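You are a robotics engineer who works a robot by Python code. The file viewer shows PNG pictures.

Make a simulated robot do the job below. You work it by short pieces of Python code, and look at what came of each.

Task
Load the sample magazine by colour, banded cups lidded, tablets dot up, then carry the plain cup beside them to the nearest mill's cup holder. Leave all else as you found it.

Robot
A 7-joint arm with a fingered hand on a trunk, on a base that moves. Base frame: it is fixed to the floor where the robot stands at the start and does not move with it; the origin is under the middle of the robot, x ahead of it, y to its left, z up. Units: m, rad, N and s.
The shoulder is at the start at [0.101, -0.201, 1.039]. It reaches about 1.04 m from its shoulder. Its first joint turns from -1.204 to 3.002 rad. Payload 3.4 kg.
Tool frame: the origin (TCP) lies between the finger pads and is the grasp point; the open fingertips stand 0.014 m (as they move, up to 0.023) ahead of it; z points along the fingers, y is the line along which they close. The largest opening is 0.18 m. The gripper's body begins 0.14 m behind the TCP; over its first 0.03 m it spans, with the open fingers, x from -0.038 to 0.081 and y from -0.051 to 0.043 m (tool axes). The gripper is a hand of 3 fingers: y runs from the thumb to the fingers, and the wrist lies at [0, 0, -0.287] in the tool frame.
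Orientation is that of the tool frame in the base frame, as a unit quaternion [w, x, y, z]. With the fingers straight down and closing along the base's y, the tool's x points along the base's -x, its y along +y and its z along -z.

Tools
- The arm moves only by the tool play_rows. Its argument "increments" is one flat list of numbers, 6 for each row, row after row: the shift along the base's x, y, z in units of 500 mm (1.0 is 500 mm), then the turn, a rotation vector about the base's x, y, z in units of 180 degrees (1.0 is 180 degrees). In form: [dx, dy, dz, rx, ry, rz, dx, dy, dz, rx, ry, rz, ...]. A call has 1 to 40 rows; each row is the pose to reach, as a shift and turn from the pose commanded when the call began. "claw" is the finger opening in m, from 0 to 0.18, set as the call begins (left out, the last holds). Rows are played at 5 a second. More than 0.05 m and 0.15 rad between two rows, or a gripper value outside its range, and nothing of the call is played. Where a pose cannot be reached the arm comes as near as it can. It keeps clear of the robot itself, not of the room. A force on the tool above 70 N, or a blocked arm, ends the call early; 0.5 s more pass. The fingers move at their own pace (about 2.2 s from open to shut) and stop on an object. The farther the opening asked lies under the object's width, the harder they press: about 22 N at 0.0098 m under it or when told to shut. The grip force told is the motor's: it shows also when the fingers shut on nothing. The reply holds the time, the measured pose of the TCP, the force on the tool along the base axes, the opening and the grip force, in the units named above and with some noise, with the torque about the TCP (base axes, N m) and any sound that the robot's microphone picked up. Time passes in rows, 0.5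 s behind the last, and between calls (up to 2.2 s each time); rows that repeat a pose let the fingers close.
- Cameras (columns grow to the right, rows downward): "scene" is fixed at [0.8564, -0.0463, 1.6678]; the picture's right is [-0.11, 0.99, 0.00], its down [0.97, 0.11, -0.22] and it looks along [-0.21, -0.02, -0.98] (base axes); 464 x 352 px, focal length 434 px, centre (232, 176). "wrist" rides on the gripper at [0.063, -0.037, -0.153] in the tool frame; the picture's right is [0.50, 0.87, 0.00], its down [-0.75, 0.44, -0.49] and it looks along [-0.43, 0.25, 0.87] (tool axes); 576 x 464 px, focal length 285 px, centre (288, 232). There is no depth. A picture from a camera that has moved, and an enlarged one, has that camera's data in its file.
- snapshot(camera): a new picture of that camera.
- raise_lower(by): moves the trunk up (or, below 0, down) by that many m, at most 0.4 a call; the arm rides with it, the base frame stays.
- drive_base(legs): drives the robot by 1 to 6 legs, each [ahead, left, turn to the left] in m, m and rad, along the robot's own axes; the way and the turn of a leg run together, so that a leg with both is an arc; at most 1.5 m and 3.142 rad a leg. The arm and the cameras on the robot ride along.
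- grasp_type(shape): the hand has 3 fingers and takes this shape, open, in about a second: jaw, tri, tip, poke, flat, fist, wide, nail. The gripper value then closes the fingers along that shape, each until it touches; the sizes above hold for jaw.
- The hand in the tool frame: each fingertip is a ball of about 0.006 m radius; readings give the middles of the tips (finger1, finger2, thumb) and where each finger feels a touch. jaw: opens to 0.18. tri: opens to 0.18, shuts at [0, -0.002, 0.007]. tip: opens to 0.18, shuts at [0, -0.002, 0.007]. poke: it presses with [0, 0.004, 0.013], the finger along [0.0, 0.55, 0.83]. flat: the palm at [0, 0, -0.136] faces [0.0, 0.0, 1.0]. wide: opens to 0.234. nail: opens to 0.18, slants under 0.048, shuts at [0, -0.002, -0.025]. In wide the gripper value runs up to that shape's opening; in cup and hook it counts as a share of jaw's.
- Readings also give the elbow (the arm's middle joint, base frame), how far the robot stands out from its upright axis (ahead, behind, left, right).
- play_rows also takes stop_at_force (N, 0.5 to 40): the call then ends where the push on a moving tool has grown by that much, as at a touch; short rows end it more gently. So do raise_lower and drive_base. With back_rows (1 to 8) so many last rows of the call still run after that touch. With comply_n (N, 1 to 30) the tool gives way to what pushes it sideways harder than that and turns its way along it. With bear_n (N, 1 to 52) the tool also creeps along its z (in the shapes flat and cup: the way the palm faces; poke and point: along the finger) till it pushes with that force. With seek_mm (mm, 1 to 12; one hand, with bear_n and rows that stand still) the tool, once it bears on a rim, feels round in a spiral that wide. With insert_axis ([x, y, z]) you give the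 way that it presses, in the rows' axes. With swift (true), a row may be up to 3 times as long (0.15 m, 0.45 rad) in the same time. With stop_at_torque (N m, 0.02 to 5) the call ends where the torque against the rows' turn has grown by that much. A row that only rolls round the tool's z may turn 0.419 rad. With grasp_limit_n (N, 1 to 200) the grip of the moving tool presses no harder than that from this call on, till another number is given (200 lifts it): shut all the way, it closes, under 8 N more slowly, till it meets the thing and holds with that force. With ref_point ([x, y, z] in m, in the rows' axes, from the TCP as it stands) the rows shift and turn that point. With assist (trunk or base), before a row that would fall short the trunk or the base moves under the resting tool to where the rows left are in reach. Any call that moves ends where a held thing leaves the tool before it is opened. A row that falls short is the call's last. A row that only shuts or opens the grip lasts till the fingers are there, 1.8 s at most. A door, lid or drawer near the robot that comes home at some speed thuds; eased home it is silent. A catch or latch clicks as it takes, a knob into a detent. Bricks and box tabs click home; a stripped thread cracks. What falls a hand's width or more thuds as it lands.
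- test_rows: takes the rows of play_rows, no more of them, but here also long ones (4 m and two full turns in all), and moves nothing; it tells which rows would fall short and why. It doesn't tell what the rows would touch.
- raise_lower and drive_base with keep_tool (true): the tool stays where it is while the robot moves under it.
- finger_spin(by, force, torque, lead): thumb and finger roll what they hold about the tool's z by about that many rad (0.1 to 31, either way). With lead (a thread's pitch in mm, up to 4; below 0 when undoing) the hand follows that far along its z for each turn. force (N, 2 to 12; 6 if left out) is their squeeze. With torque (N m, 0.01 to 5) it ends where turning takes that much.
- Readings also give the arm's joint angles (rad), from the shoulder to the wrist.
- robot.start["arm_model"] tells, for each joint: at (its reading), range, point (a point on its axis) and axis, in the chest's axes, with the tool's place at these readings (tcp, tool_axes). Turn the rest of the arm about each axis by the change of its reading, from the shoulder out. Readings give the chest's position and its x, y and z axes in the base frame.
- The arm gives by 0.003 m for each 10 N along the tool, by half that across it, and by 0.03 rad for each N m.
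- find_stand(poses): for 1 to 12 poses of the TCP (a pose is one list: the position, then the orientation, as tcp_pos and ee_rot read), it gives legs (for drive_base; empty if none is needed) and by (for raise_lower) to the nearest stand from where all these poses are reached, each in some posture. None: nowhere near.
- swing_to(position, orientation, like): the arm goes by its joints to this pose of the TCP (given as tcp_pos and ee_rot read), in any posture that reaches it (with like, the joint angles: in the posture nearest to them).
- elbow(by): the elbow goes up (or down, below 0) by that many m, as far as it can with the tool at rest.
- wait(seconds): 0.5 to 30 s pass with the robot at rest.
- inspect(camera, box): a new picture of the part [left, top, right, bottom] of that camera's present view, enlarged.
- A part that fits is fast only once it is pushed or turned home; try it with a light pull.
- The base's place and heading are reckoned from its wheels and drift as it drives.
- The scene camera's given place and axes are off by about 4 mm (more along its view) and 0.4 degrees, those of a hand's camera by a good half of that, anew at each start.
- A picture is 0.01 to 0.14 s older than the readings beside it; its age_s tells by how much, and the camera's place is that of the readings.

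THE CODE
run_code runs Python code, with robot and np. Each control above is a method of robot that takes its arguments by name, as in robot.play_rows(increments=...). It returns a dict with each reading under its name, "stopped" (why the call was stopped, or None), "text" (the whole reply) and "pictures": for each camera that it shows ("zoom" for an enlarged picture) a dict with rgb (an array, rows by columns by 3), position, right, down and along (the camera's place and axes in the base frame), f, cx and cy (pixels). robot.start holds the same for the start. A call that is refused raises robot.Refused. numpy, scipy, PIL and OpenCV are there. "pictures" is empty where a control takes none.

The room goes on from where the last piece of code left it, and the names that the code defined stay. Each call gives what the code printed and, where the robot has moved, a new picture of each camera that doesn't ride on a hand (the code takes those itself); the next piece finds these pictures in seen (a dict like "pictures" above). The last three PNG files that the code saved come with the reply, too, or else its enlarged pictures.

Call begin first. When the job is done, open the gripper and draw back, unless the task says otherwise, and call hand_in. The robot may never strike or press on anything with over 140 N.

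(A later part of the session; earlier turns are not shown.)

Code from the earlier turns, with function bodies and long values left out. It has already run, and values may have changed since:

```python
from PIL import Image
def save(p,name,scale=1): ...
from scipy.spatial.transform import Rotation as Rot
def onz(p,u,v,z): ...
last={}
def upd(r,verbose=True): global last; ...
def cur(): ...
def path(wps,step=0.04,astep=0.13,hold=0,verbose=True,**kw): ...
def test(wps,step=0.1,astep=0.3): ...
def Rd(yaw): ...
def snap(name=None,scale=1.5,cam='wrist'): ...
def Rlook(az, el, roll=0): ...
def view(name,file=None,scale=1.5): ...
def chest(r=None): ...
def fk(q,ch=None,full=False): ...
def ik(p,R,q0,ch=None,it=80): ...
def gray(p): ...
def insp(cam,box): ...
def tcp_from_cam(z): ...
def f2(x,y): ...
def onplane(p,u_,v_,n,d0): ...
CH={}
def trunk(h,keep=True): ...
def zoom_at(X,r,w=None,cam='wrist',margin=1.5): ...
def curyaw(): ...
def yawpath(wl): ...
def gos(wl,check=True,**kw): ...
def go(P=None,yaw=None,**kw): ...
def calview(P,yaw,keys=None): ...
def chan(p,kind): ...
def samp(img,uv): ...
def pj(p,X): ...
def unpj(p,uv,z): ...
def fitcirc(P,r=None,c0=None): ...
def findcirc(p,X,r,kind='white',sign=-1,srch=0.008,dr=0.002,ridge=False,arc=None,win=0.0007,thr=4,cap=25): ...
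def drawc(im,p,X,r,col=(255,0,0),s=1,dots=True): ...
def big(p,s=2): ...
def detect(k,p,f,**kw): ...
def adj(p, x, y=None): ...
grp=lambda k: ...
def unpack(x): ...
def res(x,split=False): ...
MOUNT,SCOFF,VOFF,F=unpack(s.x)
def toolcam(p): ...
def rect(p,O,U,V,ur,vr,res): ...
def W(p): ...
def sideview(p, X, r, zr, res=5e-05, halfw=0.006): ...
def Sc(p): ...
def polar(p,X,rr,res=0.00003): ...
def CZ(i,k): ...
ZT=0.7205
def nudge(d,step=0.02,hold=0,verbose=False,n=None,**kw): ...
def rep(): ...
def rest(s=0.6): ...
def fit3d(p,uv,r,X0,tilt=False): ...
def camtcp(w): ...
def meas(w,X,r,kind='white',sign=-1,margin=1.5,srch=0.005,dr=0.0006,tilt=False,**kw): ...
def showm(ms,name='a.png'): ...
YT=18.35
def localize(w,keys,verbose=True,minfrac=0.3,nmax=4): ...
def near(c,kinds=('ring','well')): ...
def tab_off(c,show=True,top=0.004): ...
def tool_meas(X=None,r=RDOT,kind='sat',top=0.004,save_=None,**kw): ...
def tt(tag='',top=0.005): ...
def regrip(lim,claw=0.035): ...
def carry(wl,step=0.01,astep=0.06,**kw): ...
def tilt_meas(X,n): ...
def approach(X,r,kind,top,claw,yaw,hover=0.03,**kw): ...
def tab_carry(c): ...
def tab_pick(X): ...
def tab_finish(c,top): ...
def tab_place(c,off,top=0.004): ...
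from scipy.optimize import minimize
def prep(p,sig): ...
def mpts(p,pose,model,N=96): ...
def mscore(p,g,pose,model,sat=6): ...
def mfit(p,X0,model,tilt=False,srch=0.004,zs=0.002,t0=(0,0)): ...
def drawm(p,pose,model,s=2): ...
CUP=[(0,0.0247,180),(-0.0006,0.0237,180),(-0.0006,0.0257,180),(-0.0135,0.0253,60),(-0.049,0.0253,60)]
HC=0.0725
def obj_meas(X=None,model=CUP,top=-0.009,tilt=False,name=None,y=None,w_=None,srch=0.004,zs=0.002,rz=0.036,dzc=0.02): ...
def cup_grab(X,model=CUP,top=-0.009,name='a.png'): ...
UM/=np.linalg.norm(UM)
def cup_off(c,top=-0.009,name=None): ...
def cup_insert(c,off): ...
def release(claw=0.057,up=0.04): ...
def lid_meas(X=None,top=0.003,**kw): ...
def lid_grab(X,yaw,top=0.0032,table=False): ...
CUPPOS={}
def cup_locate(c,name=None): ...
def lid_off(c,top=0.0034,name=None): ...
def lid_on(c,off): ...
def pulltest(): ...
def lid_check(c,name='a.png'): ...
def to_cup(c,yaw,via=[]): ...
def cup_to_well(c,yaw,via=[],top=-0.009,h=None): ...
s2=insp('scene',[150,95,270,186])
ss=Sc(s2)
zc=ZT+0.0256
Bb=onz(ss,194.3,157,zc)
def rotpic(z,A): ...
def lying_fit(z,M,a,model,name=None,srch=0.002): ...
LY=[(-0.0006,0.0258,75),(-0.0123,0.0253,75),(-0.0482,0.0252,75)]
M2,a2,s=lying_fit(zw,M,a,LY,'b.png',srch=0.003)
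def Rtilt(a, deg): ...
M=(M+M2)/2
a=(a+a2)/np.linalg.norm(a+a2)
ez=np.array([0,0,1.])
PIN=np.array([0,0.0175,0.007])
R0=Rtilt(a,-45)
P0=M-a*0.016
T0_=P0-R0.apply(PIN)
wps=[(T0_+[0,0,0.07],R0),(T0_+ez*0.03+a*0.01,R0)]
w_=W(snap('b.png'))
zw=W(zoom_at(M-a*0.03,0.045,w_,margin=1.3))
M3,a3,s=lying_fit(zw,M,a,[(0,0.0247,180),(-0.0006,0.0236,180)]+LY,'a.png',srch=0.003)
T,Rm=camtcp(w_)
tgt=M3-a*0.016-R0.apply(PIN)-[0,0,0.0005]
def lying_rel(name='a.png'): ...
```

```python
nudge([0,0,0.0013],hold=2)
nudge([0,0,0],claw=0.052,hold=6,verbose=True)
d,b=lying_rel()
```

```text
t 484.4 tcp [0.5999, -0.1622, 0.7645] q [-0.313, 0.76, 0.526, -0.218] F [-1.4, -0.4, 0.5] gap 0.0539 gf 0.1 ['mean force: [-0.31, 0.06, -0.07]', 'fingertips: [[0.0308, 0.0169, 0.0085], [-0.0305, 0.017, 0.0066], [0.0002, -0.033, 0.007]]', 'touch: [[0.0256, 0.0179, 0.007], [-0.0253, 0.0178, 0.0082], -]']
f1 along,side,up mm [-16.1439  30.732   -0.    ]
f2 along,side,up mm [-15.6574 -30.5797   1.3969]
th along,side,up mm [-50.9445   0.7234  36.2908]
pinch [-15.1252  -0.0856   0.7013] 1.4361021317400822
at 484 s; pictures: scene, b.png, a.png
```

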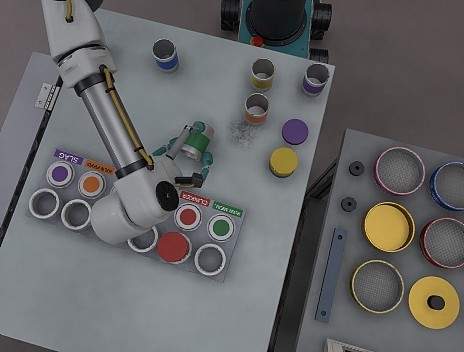

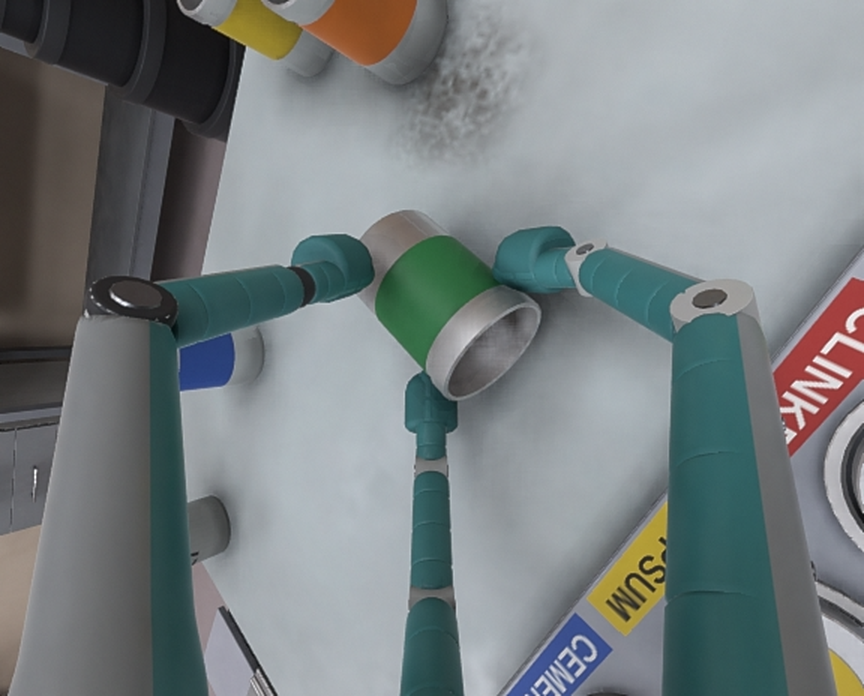

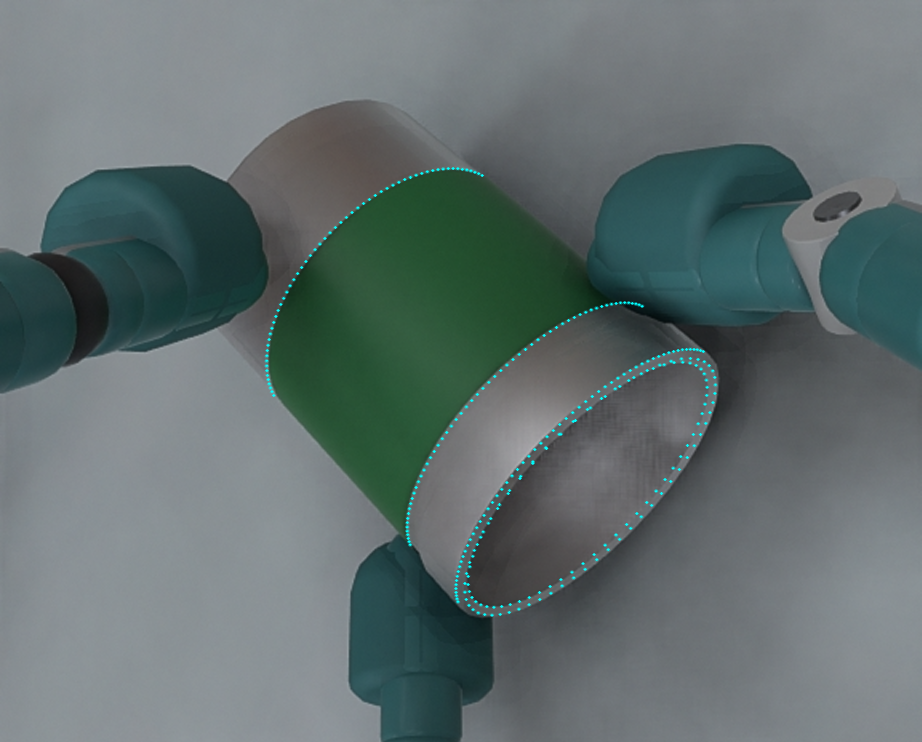

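```python
nudge([0,0,0],claw=0.046,hold=5,verbose=True)
Tn,Rn=cur()
Pp=Tn+Rn.apply(PIN)
E=Pp-a*(HC-0.016-0.001)-ez*0.0253;print(E)
bax=np.cross(a,ez)
def arc(th):
    Rr=Rot.from_rotvec(bax*np.radians(th));lift=0.002*min(1,th/15)
    return (E+Rr.apply(Tn-E)+ez*lift,Rr*Rn)
print(test([arc(t) for t in range(10,91,10)]))
path([arc(t) for t in range(2,31,2)],step=0.01,astep=0.05,verbose=False);rep()
snap('b.png');save(insp('scene',[140,95,260,186]),'a.png',1.5)
```

```text
t 486.7 tcp [0.6, -0.1623, 0.7643] q [-0.313, 0.76, 0.526, -0.218] F [0.3, 0.9, -1.7] gap 0.0483 gf 0.0 ['mean force: [-0.33, -0.41, -0.09]', 'fingertips: [[0.029, 0.0161, 0.0082], [-0.0292, 0.0161, 0.0084], [0.0005, -0.0297, 0.0069]]', 'touch: [[0.0247, 0.0156, 0.0078], [-0.0244, 0.0168, 0.0081], -]']
[ 0.555  -0.1454  0.7217]
every row is in reach
fingertips at the last pose, as now bent (base frame): [[0.54, -0.108, 0.778], [0.52, -0.163, 0.778], [0.499, -0.124, 0.746]]
t 490.3 tcp [0.5714, -0.1511, 0.785] q [-0.104, 0.815, 0.565, -0.074] F [0.8, 0.9, 0.4] gap 0.0481 gf 0.0 ['fingertips: [[0.028, 0.0152, 0.0084], [-0.0287, 0.0147, 0.0079], [0.0005, -0.0297, 0.0069]]', 'touch: [[0.0248, 0.0156, 0.0066], [-0.0249, 0.0148, 0.0078], -]']
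at 490 s; pictures: scene, b.png, a.png
```

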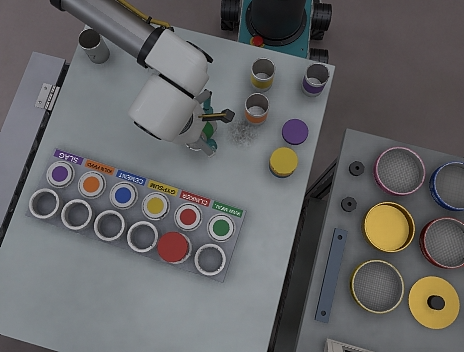

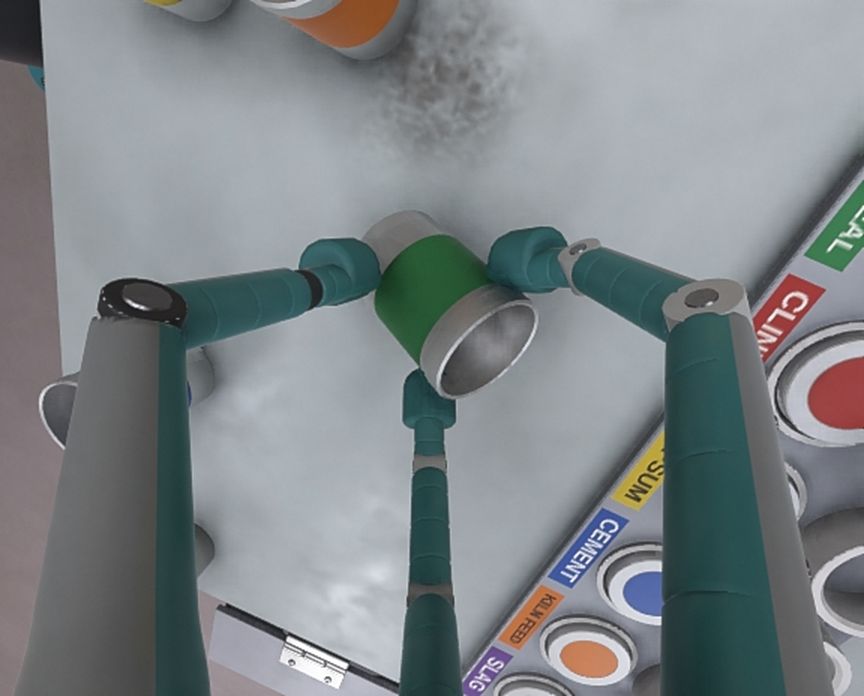

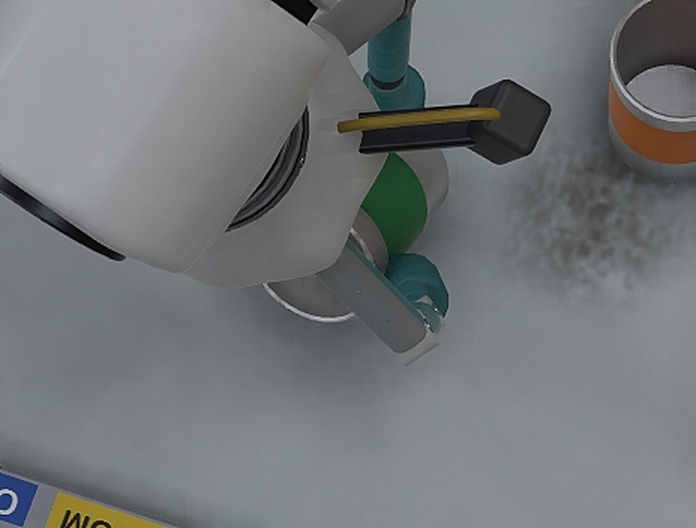

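```python
path([arc(t) for t in range(32,91,2)],step=0.01,astep=0.05,verbose=False);rest(0.5);rep();print(last['joint angles'])
w_=W(snap('b.png'));T,Rm=camtcp(w_)
m=obj_meas(T+Rm@PIN+[0,0,0.016],CUP[:3],tilt=True,name='a.png',w_=w_,srch=0.005);print(m['X'],m['tilt'],m['s'])
```

```text
t 497.4 tcp [0.5166, -0.1304, 0.7711] q [0.311, 0.761, 0.525, 0.22] F [0.1, 0.6, -1.8] gap 0.048 gf 0.2 ['mean force: [0.11, 0.14, -1.66]', 'fingertips: [[0.0272, 0.0158, 0.0076], [-0.0282, 0.0164, 0.008], [0.0005, -0.0297, 0.0069]]', 'touch: [[0.0248, 0.016, 0.0071], [-0.0248, 0.017, 0.0076], -]']
[1.484, 0.583, -2.279, 2.491, 0.305, -1.874, 2.461]
[ 0.535  -0.1364  0.7944] [-0.0365  0.0201] 1.9862390645456722
at 497 s; pictures: scene, b.png, a.png
```

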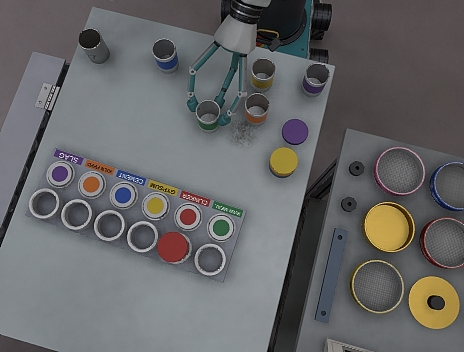

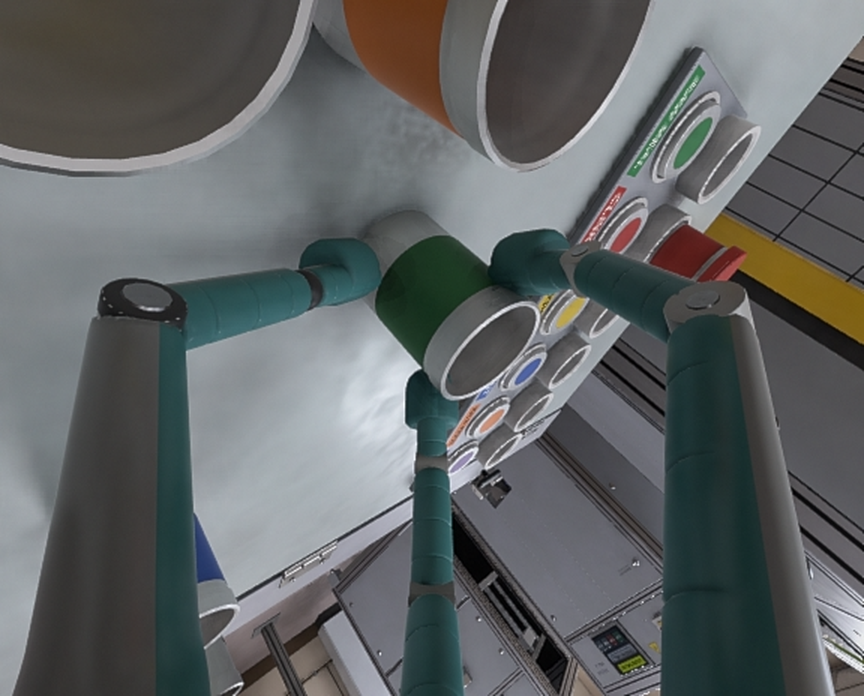

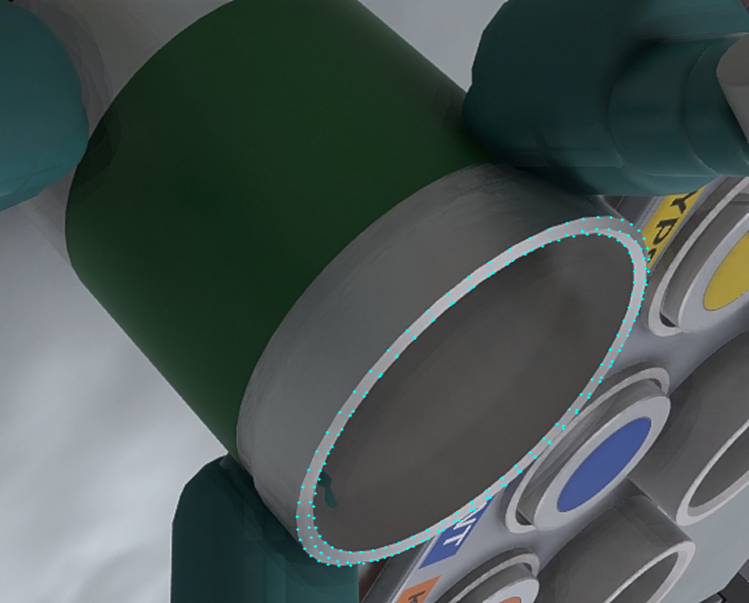

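```python
nudge([0,0,-0.005],step=0.0007,stop_at_force=2.5,verbose=True)
nudge([0,0,0],claw=0.068,hold=4,verbose=True)
p_,R_=cur()
wps=[(p_+[0,0,0.04],None),(p_+[0.02,-0.01,0.085],None),([0.56,-0.15,0.87],Rd(-110.6))]
t=test(wps);print(t)
```

```text
t 499.3 tcp [0.5166, -0.131, 0.77] q [0.312, 0.761, 0.524, 0.221] F [0.8, -0.1, 0.8] gap 0.0479 gf 0.1 ['fingertips: [[0.0274, 0.0171, 0.0079], [-0.029, 0.0164, 0.0076], [0.0005, -0.0297, 0.0069]]', 'touch: [[0.0239, 0.0165, 0.0078], [-0.0263, 0.0177, 0.0081], -]', "stopped in row 7: the force on the tool changed by as much as was asked; the commanded pose now lies on the row's line, as far along as the tool got"]
t 503.5 tcp [0.5167, -0.1311, 0.7698] q [0.312, 0.761, 0.524, 0.221] F [1.4, 0.0, -0.9] gap 0.0676 gf 0.1 ['mean force: [0.02, 0.01, -1.25]', 'fingertips: [[0.0343, 0.0195, 0.0077], [-0.0335, 0.0205, 0.0072], [-0.0005, -0.0397, 0.0066]]']
would fall short: row 4, 5 (row 4: joint 2, 6 at its end (1 is at the shoulder); short by 0.01 m and 0.262 rad; another posture of the arm reaches the last pose; with assist the robot looks for a place from which the rows are in reach)
fingertips at the last pose, as now bent (base frame): [[0.591, -0.124, 0.861], [0.567, -0.189, 0.863], [0.523, -0.136, 0.862]]
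at 504 s; pictures: scene
```

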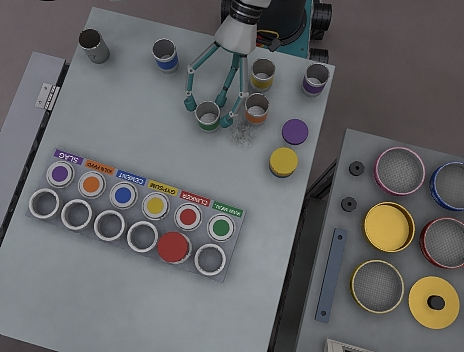

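```python
nudge([0,0,0.035],step=0.007,verbose=True)
upd(robot.raise_lower(by=0.06));print(last['joint angles'])
p_,R_=cur()
for wps in ([([0.60,-0.16,0.87],Rd(-110.6))],[([0.60,-0.16,0.865],None),([0.62,-0.17,0.86],Rd(-110.6))]): print(test(wps))
```

```text
t 507.9 tcp [0.5164, -0.1314, 0.8036] q [0.315, 0.76, 0.524, 0.218] F [-0.5, -0.1, 0.3] gap 0.0677 gf 0.0 ['fingertips: [[0.0343, 0.0195, 0.0077], [-0.0335, 0.0205, 0.0072], [-0.0005, -0.0397, 0.0066]]']
t 509.2 tcp [0.517, -0.1298, 0.8632] q [0.315, 0.76, 0.524, 0.218] F [-0.3, -0.9, 0.7] gap 0.0677 gf 0.0 stopped None
[-0.03, -0.012, -0.686, 2.314, -0.724, -1.721, 0.716]
would fall short: row 2, 3 (row 2: joint 2, 6 at its end (1 is at the shoulder); short by 0.013 m and 0.122 rad; another posture of the arm reaches the last pose; with assist the robot looks for a place from which the rows are in reach)
fingertips at the last pose, as now bent (base frame): [[0.631, -0.135, 0.863], [0.606, -0.2, 0.864], [0.562, -0.147, 0.864]]
every row is in reach
fingertips at the last pose, as now bent (base frame): [[0.651, -0.145, 0.853], [0.626, -0.21, 0.854], [0.582, -0.157, 0.854]]
at 509 s; pictures: scene
```

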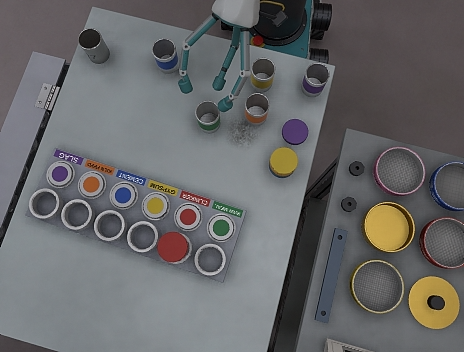

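```python
print(last['text'])
print(fk(last['joint angles'],None,True)[2])
```

```text
t: 509.2
tcp_pos: [0.517, -0.1298, 0.8632]
ee_rot: [0.315, 0.76, 0.524, 0.218]
force: [-0.3, -0.9, 0.7]
ft_torque: [-0.02, -0.01, -0.02]
finger_gap: 0.0677
gripper_force: 0.0
shape: jaw
fingertips: [[0.0343, 0.0195, 0.0077], [-0.0335, 0.0205, 0.0072], [-0.0005, -0.0397, 0.0066]]
joint angles: [-0.03, -0.012, -0.686, 2.314, -0.724, -1.721, 0.716]
elbow: [0.0789, -0.1767, 0.8365]
trunk travel left (down, up): [-0.329, 0.214]
robot x, y, heading: [0.0527, -0.0024, -0.005]
stands out: [0.508, 0.275, 0.239, 0.274]
chest position: [0.0662, -0.0026, 1.2209]
chest axes: [[0.9987, 0.0008, -0.0515], [-0.0007, 1.0, 0.0021], [0.0515, -0.0021, 0.9987]]
[[ 0.0815 -0.1276  1.2197]
 [ 0.0815 -0.2025  1.2196]
 [ 0.0726 -0.2009  1.1045]
 [ 0.0766 -0.1771  0.8344]
 [ 0.1621 -0.111   0.882 ]
 [ 0.3229 -0.0581  1.0667]
 [ 0.3595 -0.0719  1.028 ]]
at 509 s; pictures: none, as the robot has not moved
```

```python
upd(robot.raise_lower(by=0.07))
p_,R_=cur()
wps=[([0.60,-0.16,0.93],None)];print(test(wps));path(wps,step=0.03,verbose=False);print(last['joint angles'],last['elbow'])
r=upd(robot.elbow(by=0.3));print(last['joint angles'],last['elbow'])
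print(test([([0.58,-0.16,0.9],Rd(-110.6))]))
```

```text
t 510.7 tcp [0.5163, -0.1299, 0.9333] q [0.314, 0.76, 0.525, 0.219] F [-0.6, -0.1, -0.3] gap 0.0677 gf 0.0 stopped None
every row is in reach
fingertips at the last pose, as now bent (base frame): [[0.631, -0.135, 0.939], [0.606, -0.199, 0.94], [0.579, -0.153, 0.898]]
[0.126, 0.0, -0.517, 2.14, -0.534, -1.667, 0.681] [0.1418, -0.1854, 0.9147]
t 514.7 tcp [0.6007, -0.1601, 0.9322] q [0.316, 0.76, 0.524, 0.22] F [0.8, 0.0, 1.2] gap 0.0677 gf 0.1 stopped None
[1.354, 0.744, -1.981, 2.307, 0.347, -1.682, 2.103] [0.3646, -0.439, 1.2109]
every row is in reach
fingertips at the last pose, as now bent (base frame): [[0.611, -0.135, 0.891], [0.586, -0.2, 0.892], [0.542, -0.147, 0.892]]
at 515 s; pictures: scene
```

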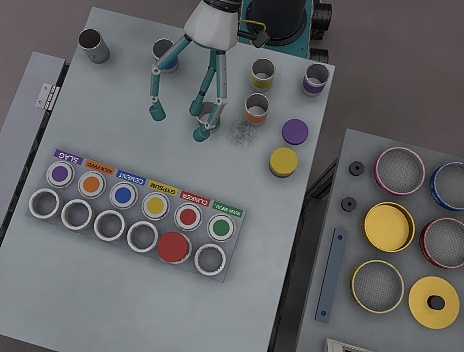

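```python
path([([0.58,-0.16,0.9],Rd(-110.6))],verbose=False)
go([0.56,-0.15,0.87],YT,verbose=False);trunk(0.22);print(last['joint angles'],last['elbow'])
def cup_grab(X,model=CUP,top=-0.009,name='a.png',claw=0.042,lift=0.006):
    m=obj_meas(X,model,srch=0.005);print('hover',m['X'],m['off']*1000,m['s'])
    assert m['s']>1.1 and np.linalg.norm(m['off'][:2])<0.007
    nudge(np.r_[m['off'][:2],m['off'][2]*0.3],hold=1)
    nudge([0,0,m['off'][2]*0.7+top],step=0.007,hold=2);rest(0.5)
    for i in range(3):
        m=obj_meas(m['X'],model);e=m['off']+[0,0,top];print('   err',e*1000,m['s'])
        if np.linalg.norm(e[:2])<0.0008 and abs(e[2])<0.002: break
        nudge(e*0.8,step=0.002,hold=2);rest(0.5)
    nudge([0,0,0],hold=8,claw=claw,verbose=True)
    nudge([0,0,lift],step=0.003,hold=1);m=obj_meas(None,model,top,True,name,srch=0.002);print('held',m['tool']*1000,m['tilt'],m['s']);rep()
    return m
X=np.array([0.537,-0.137,0.793])
gos([([X[0],X[1],0.85],YT),(X+[0,0,0.033],YT)],claw=0.066,step=0.02,verbose=False);rest(1)
m=cup_grab(X,lift=0.004)
def ct(tag=''):
    m=obj_meas(None,CUP,-0.009,True,None,srch=0.003)
    print(tag,last['t'],m['tool']*1000,m['tilt'],'gap',last['finger_gap'],'gf',last['gripper_force'],last['fingertips'],last['stopped']);return m
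d=np.array([0.03,-0.13,0])
for st in (0.012,0.025):
    nudge(d,step=st);ct(st);nudge(-d,step=st);ct(st)
```

```text
[1.897, 0.874, -1.611, 2.244, 1.698, -1.569, -0.522] [0.3858, -0.4757, 1.1532]
hover [ 0.5348 -0.1372  0.7939] [  0.0946  -0.3479 -31.5659] 1.5733788710602672
   err [-0.8328 -0.6014 -0.2027] 1.5696416476374409
   err [0.2717 0.5805 0.0032] 1.5533559907950323
t 533.1 tcp [0.5354, -0.1397, 0.7828] q [0.001, -0.159, 0.987, -0.002] F [0.1, 0.0, -0.2] gap 0.0484 gf 15.1 ['mean force: [0.26, -0.13, 0.01]', 'fingertips: [[0.0245, 0.0133, 0.0068], [-0.0257, 0.0146, 0.007], [-0.0003, -0.028, 0.0058]]', 'touch: [[0.0222, 0.0126, 0.0066], [-0.0224, 0.0139, 0.0062], [-0.0016, -0.0238, 0.0061]]']
held [-0.8023  1.3991 -9.2961] [-0.002   0.0183] 1.6258070429137192
t 533.9 tcp [0.5367, -0.1387, 0.7867] q [0.001, -0.159, 0.987, -0.002] F [-0.3, 1.2, -1.7] gap 0.0484 gf 14.6 ['fingertips: [[0.0253, 0.0142, 0.0071], [-0.0257, 0.0146, 0.007], [-0.0006, -0.0266, 0.0056]]', 'touch: [[0.0222, 0.015, 0.0075], [-0.0224, 0.0139, 0.0067], [-0.0025, -0.0247, 0.006]]']
0.012 536.7 [-0.8527  1.7844 -9.3004] [-0.0011  0.02  ] gap 0.0484 gf 14.5 [[0.0253, 0.0142, 0.0071], [-0.0261, 0.0161, 0.0068], [-0.0006, -0.0266, 0.0056]] None
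0.012 539.6 [-0.6315  1.7816 -9.2436] [0.0005 0.0162] gap 0.0484 gf 15.4 [[0.0244, 0.0165, 0.0075], [-0.0261, 0.0161, 0.0068], [-0.0006, -0.0266, 0.0056]] None
0.025 541.4 [-0.5235  1.6997 -9.2354] [0.0013 0.0107] gap 0.0485 gf 14.4 [[0.0244, 0.0165, 0.0075], [-0.0261, 0.0161, 0.0068], [-0.0006, -0.0266, 0.0056]] None
0.025 543.1 [-0.0986  0.8214 -9.1512] [-0.0002 -0.0019] gap 0.0477 gf 13.4 [[0.0244, 0.0165, 0.0075], [-0.0244, 0.0165, 0.0058], [-0.0003, -0.0283, 0.006]] None
at 543 s; pictures: scene, a.png
```

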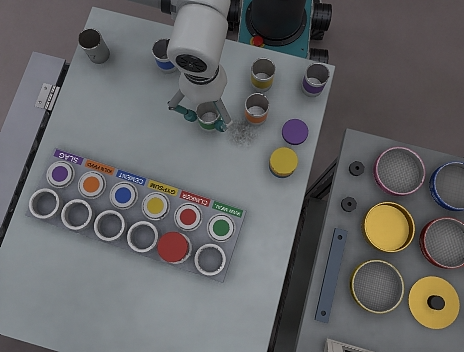

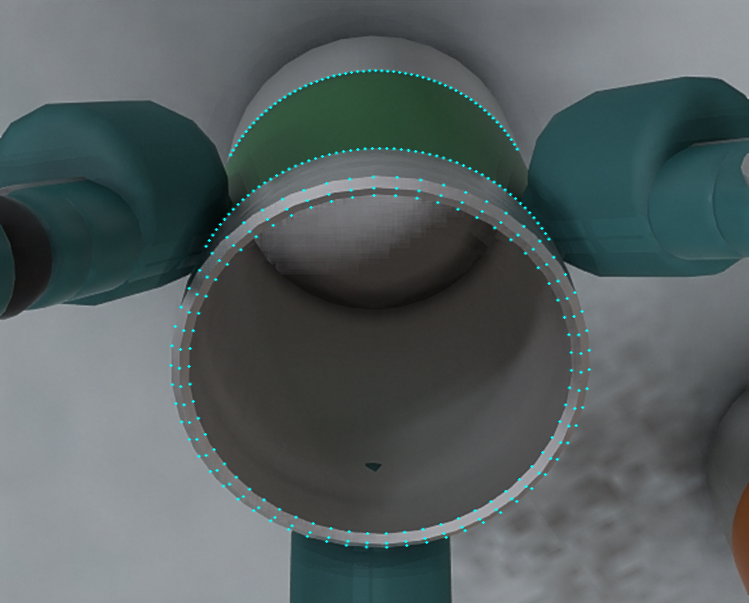

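```python
def cup_to_well(c,yaw,via=[],h=None):
    X=F['well_'+c][:3].copy();p_,_=cur();zl=p_[2]+0.001
    m=ct('start')
    via=[([v[0],v[1],zl],v[2]) for v in via]
    Xa=X-UM*0.15
    if via: carry(via,step=0.012)
    if h is not None: trunk(h)
    carry([([Xa[0],Xa[1],zl],yaw)],step=0.012);m=ct('front')
    zh=0.7528+0.007+HC+m['tool'][2]
    carry([([Xa[0]+0.005,Xa[1],zh-0.012],yaw),(np.r_[(X-UM*0.075)[:2],zh],yaw),(np.r_[X[:2],zh],yaw)],step=0.01);rest(0.6);print(last['joint angles'],last['trunk travel left (down, up)'])
    off,m=cup_off(c)
    assert np.linalg.norm(off[:2])<0.006 and m['s']>1.1
    off,m=cup_insert(c,off)
    if off[2]<0.020: raise Exception('not at the bottom')
    CUPPOS[c]=m['X']
    release();rest(0.5);cup_locate(c,'b.png')
cup_to_well('green',48.35,h=0.2)
```

```text
start 543.1 [-0.101   0.8226 -9.1444] [-0.0002 -0.0019] gap 0.0477 gf 13.4 [[0.0244, 0.0165, 0.0075], [-0.0244, 0.0165, 0.0058], [-0.0003, -0.0283, 0.006]] None
front 547.9 [-0.2016 -0.0775 -9.0463] [ 0.0152 -0.0144] gap 0.0474 gf 13.4 [[0.0253, 0.015, 0.0057], [-0.0252, 0.0146, 0.0061], [0.0006, -0.0283, 0.0067]] None
[1.822, 0.26, -1.611, 1.03, 1.618, -1.578, -1.648] [-0.2, 0.343]
cup top [ 0.8368 -0.0965  0.8326] tilt [ 0.0036 -0.0008] s 1.72 foot off mm [ 0.2573  0.0994 -7.3296] ['ring_green', 'ring_red']
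cup top [ 0.8378 -0.0965  0.8281] tilt [ 0.003  -0.0005] s 1.75 foot off mm [-0.7749  0.0603 -2.8712] ['ring_green', 'ring_red']
cup top [ 0.8373 -0.0964  0.8279] tilt [ 0.0034 -0.0005] s 1.71 foot off mm [-0.2664  0.0251 -2.598 ] ['ring_green', 'ring_red']
t 560.1 tcp [0.8369, -0.097, 0.7937] q [0.001, -0.41, 0.912, -0.004] F [-0.1, -0.4, 0.1] gap 0.0487 gf 15.2 ['fingertips: [[0.025, 0.0142, 0.0063], [-0.0251, 0.014, 0.0074], [0.0, -0.029, 0.0066]]', 'touch: [[0.0221, 0.0129, 0.0058], [-0.0219, 0.0131, 0.0064], [-0.0011, -0.0261, 0.0064]]', "stopped in row 21: the force on the tool changed by as much as was asked; the commanded pose now lies on the row's line, as far along as the tool got"]
t 560.6 tcp [0.8369, -0.0969, 0.7938] q [0.001, -0.41, 0.912, -0.004] F [0.2, -0.8, -0.5] gap 0.0487 gf 15.2 ['mean force: [0.0, -0.33, -0.21]', 'fingertips: [[0.025, 0.0142, 0.0063], [-0.0251, 0.014, 0.0074], [0.0, -0.029, 0.0066]]', 'touch: [[0.0218, 0.0116, 0.0057], [-0.0227, 0.0132, 0.005], [-0.0015, -0.0253, 0.0058]]']
cup top [ 0.8372 -0.0969  0.8036] tilt [0.0014 0.0028] s 1.62 foot off mm [-0.2249  0.7058 21.6571] ['ring_green', 'ring_red']
cup green [ 0.837  -0.097   0.8036] rel well [ 0.2033 -0.6598 50.8645] 1.620605589194119 ['ring_green', 'ring_red']
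at 564 s; pictures: scene, a.png, b.png
```

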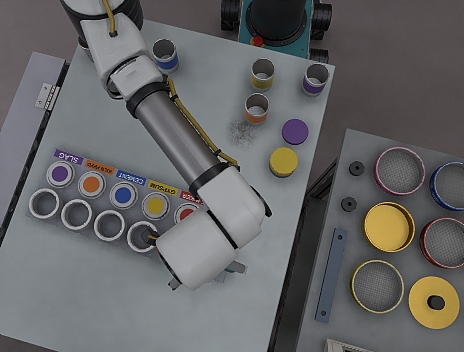

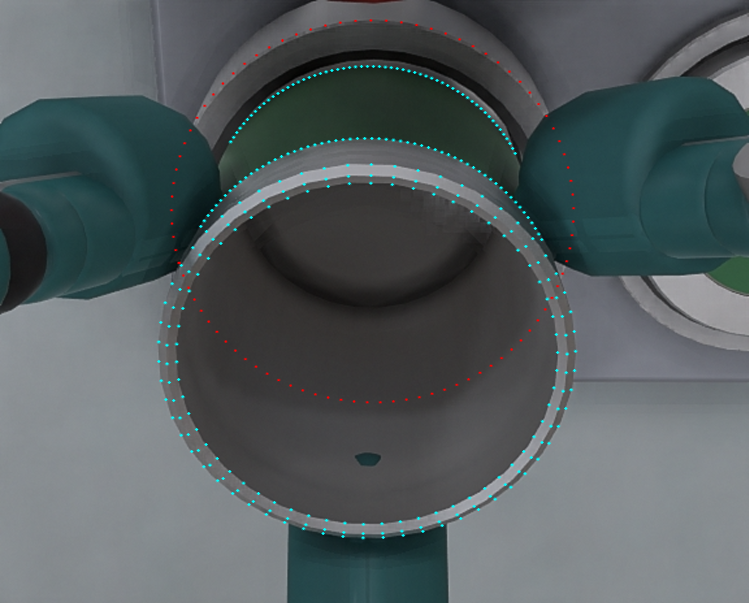

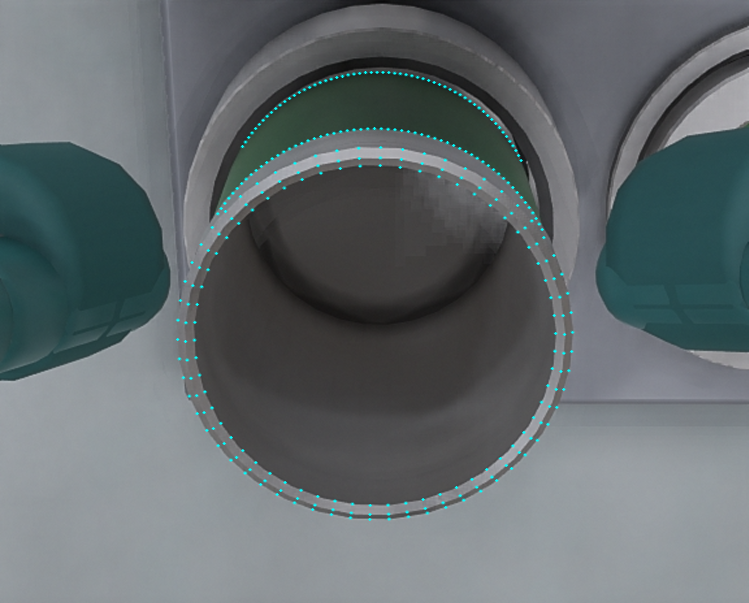

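```python
def to_cup(c,yaw,h=None):
    X=F['cup_'+c][:3];p_,_=cur()
    gos([([p_[0],p_[1],0.845],None),([0.6,-0.14,0.85],yaw)],claw=0.066,step=0.035,verbose=False)
    if h: trunk(h)
    gos([([X[0],X[1],0.845],yaw),(X+[0,0,0.033],yaw)],step=0.03,verbose=False);rest(1);print(last['joint angles'],last['elbow'])
    return cup_grab(X,lift=0.005)
m=to_cup('yellow',30,0.36)
```

```text
[1.445, 0.585, -1.873, 2.344, 1.194, -1.396, -0.286] [0.4138, -0.383, 1.193]
hover [ 0.424  -0.0299  0.7932] [ -1.0053  -0.8696 -33.6631] 1.5499508991653514
   err [ 0.2554  0.1786 -0.2025] 1.5036962776179195
t 577.7 tcp [0.4244, -0.0312, 0.7841] q [0.001, -0.262, 0.965, 0.001] F [-0.4, -0.2, -0.4] gap 0.0481 gf 13.5 ['mean force: [-0.22, -0.16, 0.03]', 'fingertips: [[0.0246, 0.0143, 0.0074], [-0.0272, 0.015, 0.0067], [0.0004, -0.0285, 0.0062]]', 'touch: [[0.0215, 0.0131, 0.007], [-0.023, 0.0141, 0.0071], [-0.0007, -0.0235, 0.0065]]']
held [-0.9637  1.3293 -8.9571] [-0.0102  0.0229] 1.601611789969534
t 578.5 tcp [0.4245, -0.0318, 0.7884] q [0.002, -0.262, 0.965, 0.0] F [0.0, 0.1, -2.1] gap 0.0481 gf 13.1 ['fingertips: [[0.0246, 0.0156, 0.0067], [-0.0272, 0.015, 0.0067], [0.0004, -0.0285, 0.0062]]', 'touch: [[0.0216, 0.0142, 0.0071], [-0.023, 0.0143, 0.0068], [-0.0009, -0.0247, 0.0066]]']
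at 578 s; pictures: scene, a.png
```

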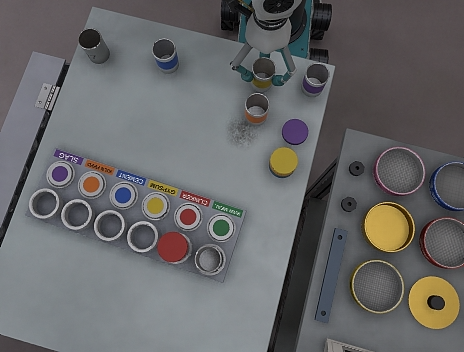

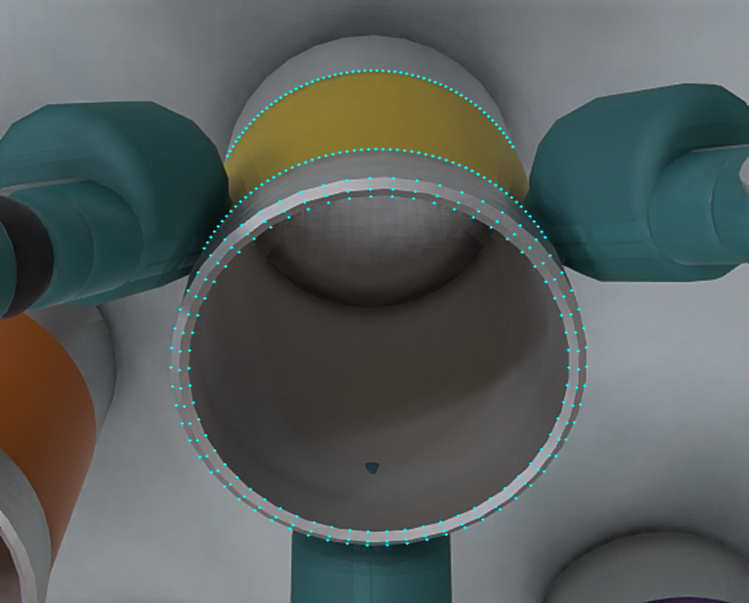

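```python
nudge([0,0,0.002])
cup_to_well('yellow',-11.65,via=[(0.424,-0.11,30),(0.47,-0.155,30),(0.59,-0.18,0)],h=0.22)
```

```text
start 579.2 [-0.7255  1.4175 -8.9506] [-0.0103  0.0221] gap 0.0481 gf 13.2 [[0.0246, 0.0156, 0.0067], [-0.0258, 0.0156, 0.0066], [0.0, -0.0272, 0.006]] None
front 589.1 [-0.2158  0.411  -8.6817] [ 0.0003 -0.0087] gap 0.0471 gf 11.1 [[0.025, 0.0156, 0.0076], [-0.0249, 0.0156, 0.006], [-0.0001, -0.0273, 0.0066]] None
[1.78, 0.565, -1.641, 1.237, 1.609, -1.538, -0.696] [-0.22, 0.323]
cup top [ 0.8065 -0.2404  0.8313] tilt [-0.0031 -0.0012] s 1.48 foot off mm [ 0.3587 -0.4009 -6.001 ] ['ring_yellow', 'ring_red', 'well_blue', 'ring_green']
cup top [ 0.8081 -0.2407  0.8286] tilt [-0.0014  0.0001] s 1.50 foot off mm [-1.1453  0.0039 -3.3848] ['ring_yellow', 'ring_red', 'well_blue', 'ring_green']
cup top [ 0.8074 -0.2408  0.8284] tilt [-0.0001  0.0078] s 1.48 foot off mm [-0.3024  0.6007 -3.1489] ['ring_yellow', 'ring_red', 'well_blue', 'ring_green']
t 601.8 tcp [0.8078, -0.2399, 0.7943] q [0.003, 0.101, 0.995, -0.002] F [-0.2, 0.0, -0.7] gap 0.0477 gf 13.8 ['fingertips: [[0.025, 0.0156, 0.0076], [-0.0259, 0.0147, 0.0058], [-0.0002, -0.0279, 0.0067]]', 'touch: [[0.0222, 0.0119, 0.0065], [-0.0223, 0.0141, 0.0063], [-0.0008, -0.0248, 0.0063]]', "stopped in row 21: the force on the tool changed by as much as was asked; the commanded pose now lies on the row's line, as far along as the tool got"]
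t 602.3 tcp [0.8078, -0.2399, 0.7943] q [0.003, 0.101, 0.995, -0.002] F [1.0, 0.3, -0.7] gap 0.0477 gf 13.9 ['mean force: [0.59, -0.51, -0.16]', 'fingertips: [[0.025, 0.0156, 0.0076], [-0.0259, 0.0147, 0.0058], [-0.0002, -0.0279, 0.0067]]', 'touch: [[0.0214, 0.0126, 0.0062], [-0.0221, 0.0143, 0.006], [-0.0002, -0.0255, 0.0056]]']
cup top [ 0.8075 -0.2409  0.8037] tilt [ 0.003 -0.001] s 1.49 foot off mm [-0.2201  0.1084 21.6016] ['ring_yellow', 'ring_red', 'well_blue', 'ring_green']
cup yellow [ 0.8076 -0.241   0.8036] rel well [ 0.5268 -0.203  50.82  ] 1.4302712156884927 ['ring_yellow', 'well_yellow', 'ring_red', 'well_blue']
at 606 s; pictures: scene, a.png, b.png
```

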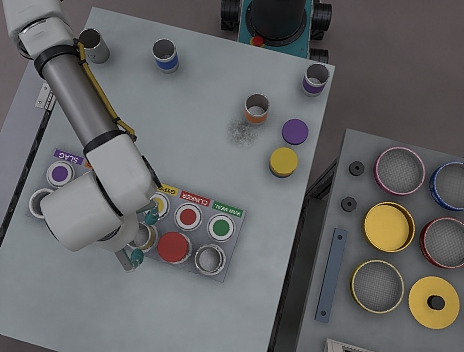

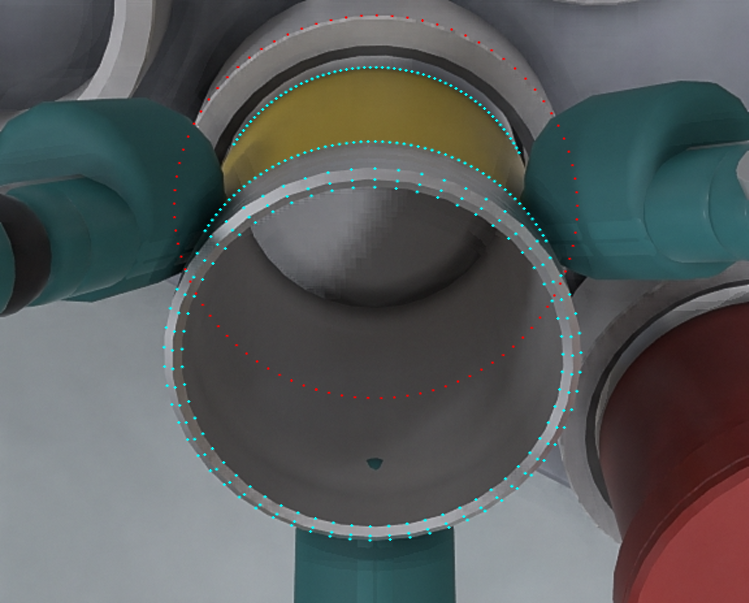

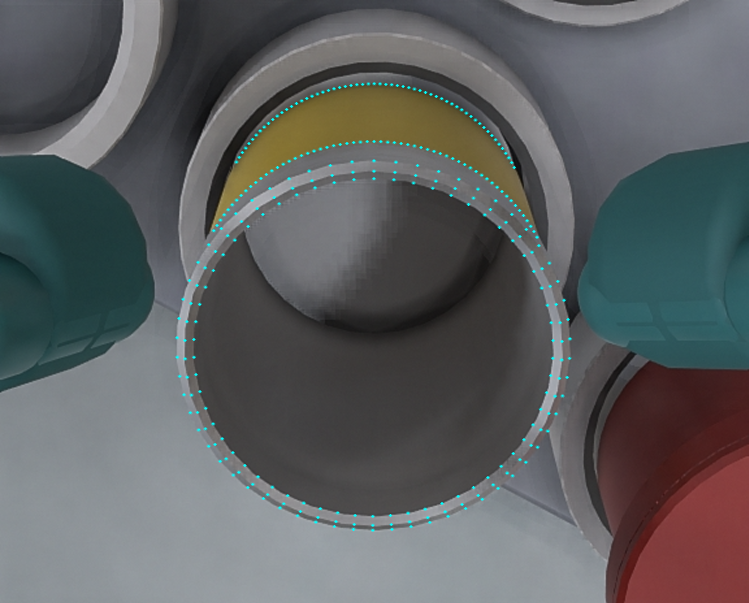

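```python
def lid_grab(X,yaw,top=0.0032,table=False):
    p_,_=cur()
    gos([([p_[0],p_[1],max(p_[2],0.835)],None),([X[0],X[1],0.835],yaw),(X+[0,0,0.033],yaw)],claw=0.070,step=0.03,verbose=False);rest(0.8)
    m=lid_meas(X);print('hover',m['X'],m['off']*1000,m['s'])
    assert m['s']>0.8 and np.linalg.norm(m['off'][:2])<0.005
    nudge(m['off']+[0,0,top+0.005],step=0.006,hold=2);rest(0.5)
    for i in range(4):
        m=lid_meas(m['X'],srch=0.003);e=m['off']+[0,0,top];print('   err',e*1000,m['s'])
        if np.linalg.norm(e[:2])<0.0009 and abs(e[2])<0.0007: break
        if table:
            nudge(np.r_[e[:2]*0.8,0],hold=1);nudge([0,0,e[2]-0.002],step=0.001,stop_at_force=2.5,verbose=True);break
        nudge(e*[0.8,0.8,0.9],step=0.002,hold=2);rest(0.5)
    nudge([0,0,0],hold=8,claw=0.0505,verbose=True)
    nudge([0,0,0.008],step=0.002,hold=1);m=lid_meas(None,top,tilt=True,name='a.png',srch=0.002);print('held',m['tool']*1000,m['tilt'],m['s']);rep()
    return m
LA=np.array([0.6145,0.035,0.7641])
m=lid_grab(LA,-48)
```

```text
hover [0.6156 0.0353 0.7637] [  1.5442  -1.8417 -33.1338] 1.1287138053444687
   err [-0.3058 -0.1595 -4.4732] 1.1444240261226044
   err [ 0.1859  0.4865 -0.6988] 1.1994441038704458
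t 616.6 tcp [0.616, 0.0333, 0.7689] q [0.001, 0.408, 0.913, 0.002] F [-0.5, 0.0, 0.0] gap 0.0551 gf 10.0 ['mean force: [-0.01, 0.04, -0.09]', 'fingertips: [[0.0278, 0.0168, 0.0069], [-0.0278, 0.0166, 0.0067], [-0.0004, -0.0334, 0.006]]', 'touch: [[0.0253, 0.0143, 0.007], [-0.025, 0.0146, 0.0072], [0.0014, -0.0286, 0.0062]]']
held [ 0.6673 -0.6649  3.3089] [-0.003   0.0095] 1.2462550962439631
t 617.8 tcp [0.616, 0.0332, 0.7759] q [0.001, 0.408, 0.913, 0.002] F [-0.7, 0.1, -1.3] gap 0.0546 gf 9.3 ['fingertips: [[0.0295, 0.0161, 0.0072], [-0.0278, 0.0166, 0.0067], [-0.0004, -0.0327, 0.0067]]', 'touch: [[0.0258, 0.0143, 0.0068], [-0.0237, 0.0139, 0.0068], [0.0001, -0.0299, 0.0068]]']
at 618 s; pictures: scene, a.png
```

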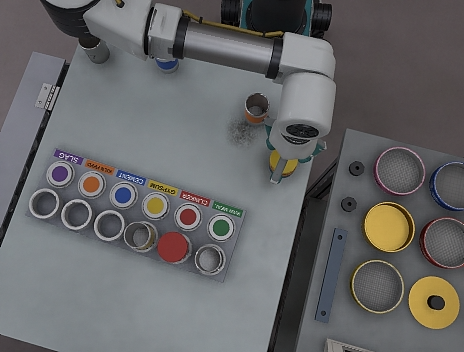

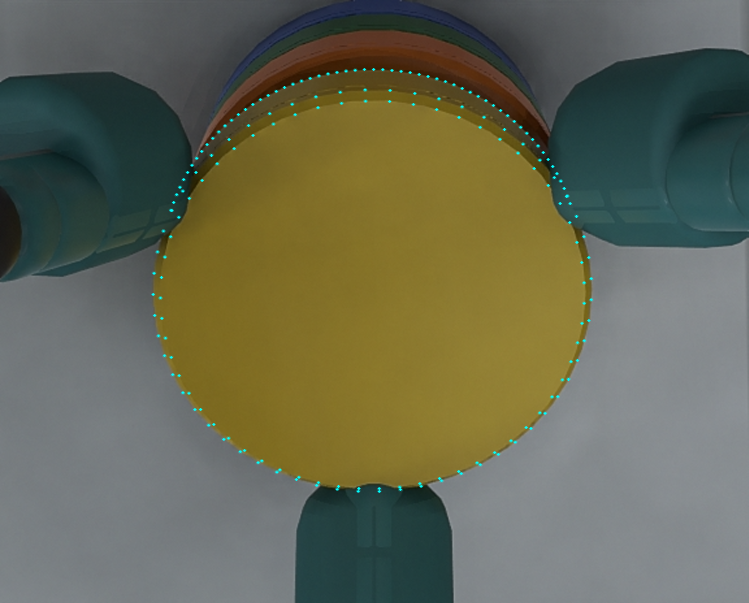

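```python
def lid_to_cup(c,yaw,via):
    X=CUPPOS[c].copy();Xa=X-UM*0.15
    carry(via+[([Xa[0],Xa[1],0.752],yaw)],step=0.012)
    m=lid_meas(None,0.0033,srch=0.003);print('front',m['tool']*1000,m['s'])
    carry([(np.r_[(X-UM*0.125)[:2],0.79],yaw),(np.r_[(X-UM*0.095)[:2],0.829],yaw),(np.r_[X[:2],0.829],yaw)],step=0.012);rest(0.6)
    off,m=lid_off(c)
    assert np.linalg.norm(off[:2])<0.006 and m['s']>0.7
    off,m=lid_on(c,off)
    return off
def lid_finish(c):
    pulltest();release(0.063,0.035);rest(0.5);lid_check(c,'b.png')
off=lid_to_cup('yellow',-11.65,[([0.64,-0.05,0.777],-48),([0.65,-0.11,0.752],-35)])
if off[2]>-0.0035: lid_finish('yellow')
```

```text
front [ 0.2023 -0.8841  3.2729] 1.0570116405588417
lid top [ 0.809  -0.2389  0.8234] tool [ 0.2336 -0.7883  3.1672] tilt [-0.0089  0.0092] s 1.25 cup-lid mm [ -1.4658  -2.043  -19.8575] ['ring_yellow', 'well_yellow', 'ring_red', 'well_blue']
lid top [ 0.807  -0.2403  0.818 ] tool [ 0.3545 -0.7933  3.1907] tilt [-0.0081  0.0102] s 0.99 cup-lid mm [  0.5656  -0.6167 -14.3894] ['ring_yellow', 'well_yellow', 'ring_red', 'well_blue']
lid top [ 0.8071 -0.2403  0.8181] tool [ 0.3523 -0.8828  3.1068] tilt [-0.0104  0.0056] s 1.08 cup-lid mm [  0.5318  -0.6173 -14.5074] ['ring_yellow', 'well_yellow', 'ring_red', 'well_blue']
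lid top [ 0.8072 -0.2415  0.8184] tool [ 0.3933 -0.881   3.2999] tilt [-0.0125 -0.0124] s 1.06 cup-lid mm [  0.4169   0.5023 -14.8506] ['ring_yellow', 'ring_red', 'well_blue', 'ring_green']
t 637.5 tcp [0.8082, -0.2422, 0.8089] q [0.003, 0.099, 0.995, 0.0] F [-1.1, -0.2, 1.8] gap 0.0546 gf 10.0 ['fingertips: [[0.0295, 0.0167, 0.0073], [-0.028, 0.0166, 0.0073], [-0.0005, -0.0331, 0.007]]', 'touch: [[0.0256, 0.0146, 0.0065], [-0.0246, 0.0144, 0.0068], [0.0004, -0.0299, 0.0068]]', 'heard: snap', "stopped in row 16: the force on the tool changed by as much as was asked; the commanded pose now lies on the row's line, as far along as the tool got"]
t 638.0 tcp [0.8082, -0.2422, 0.8089] q [0.003, 0.1, 0.995, 0.0] F [-1.9, -0.5, 1.8] gap 0.0546 gf 9.3 ['mean force: [-0.47, 0.34, 2.28]', 'fingertips: [[0.0295, 0.0167, 0.0073], [-0.028, 0.0166, 0.0073], [-0.0005, -0.0331, 0.007]]', 'touch: [[0.0266, 0.0139, 0.0075], [-0.0249, 0.0141, 0.0068], [0.001, -0.0301, 0.0072]]']
lid top [ 0.8076 -0.2409  0.8061] tool [ 0.6144 -0.7763  2.9245] tilt [-0.003   0.0012] s 1.07 cup-lid mm [-0.0182 -0.0368 -2.5434] ['ring_yellow', 'ring_red', 'well_blue', 'ring_green']
pull ['mean force: [-0.21, 0.04, -2.03]']
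t 642.7 tcp [0.8096, -0.2425, 0.8089] q [0.003, 0.1, 0.995, 0.0] F [-1.1, -0.4, 1.4] gap 0.055 gf 10.8 ['fingertips: [[0.0295, 0.0167, 0.0073], [-0.028, 0.0166, 0.0073], [-0.0005, -0.0331, 0.007]]', 'touch: [[0.0251, 0.0135, 0.0076], [-0.025, 0.0134, 0.0069], [0.0004, -0.0294, 0.0064]]', "stopped in row 8: the force on the tool changed by as much as was asked; the commanded pose now lies on the row's line, as far along as the tool got"]
lid yellow rel well mm [ 0.9575 -0.2528 53.2865] tilt [-0.0018  0.0002] 1.1262881216389609
at 646 s; pictures: scene, a.png, b.png
```

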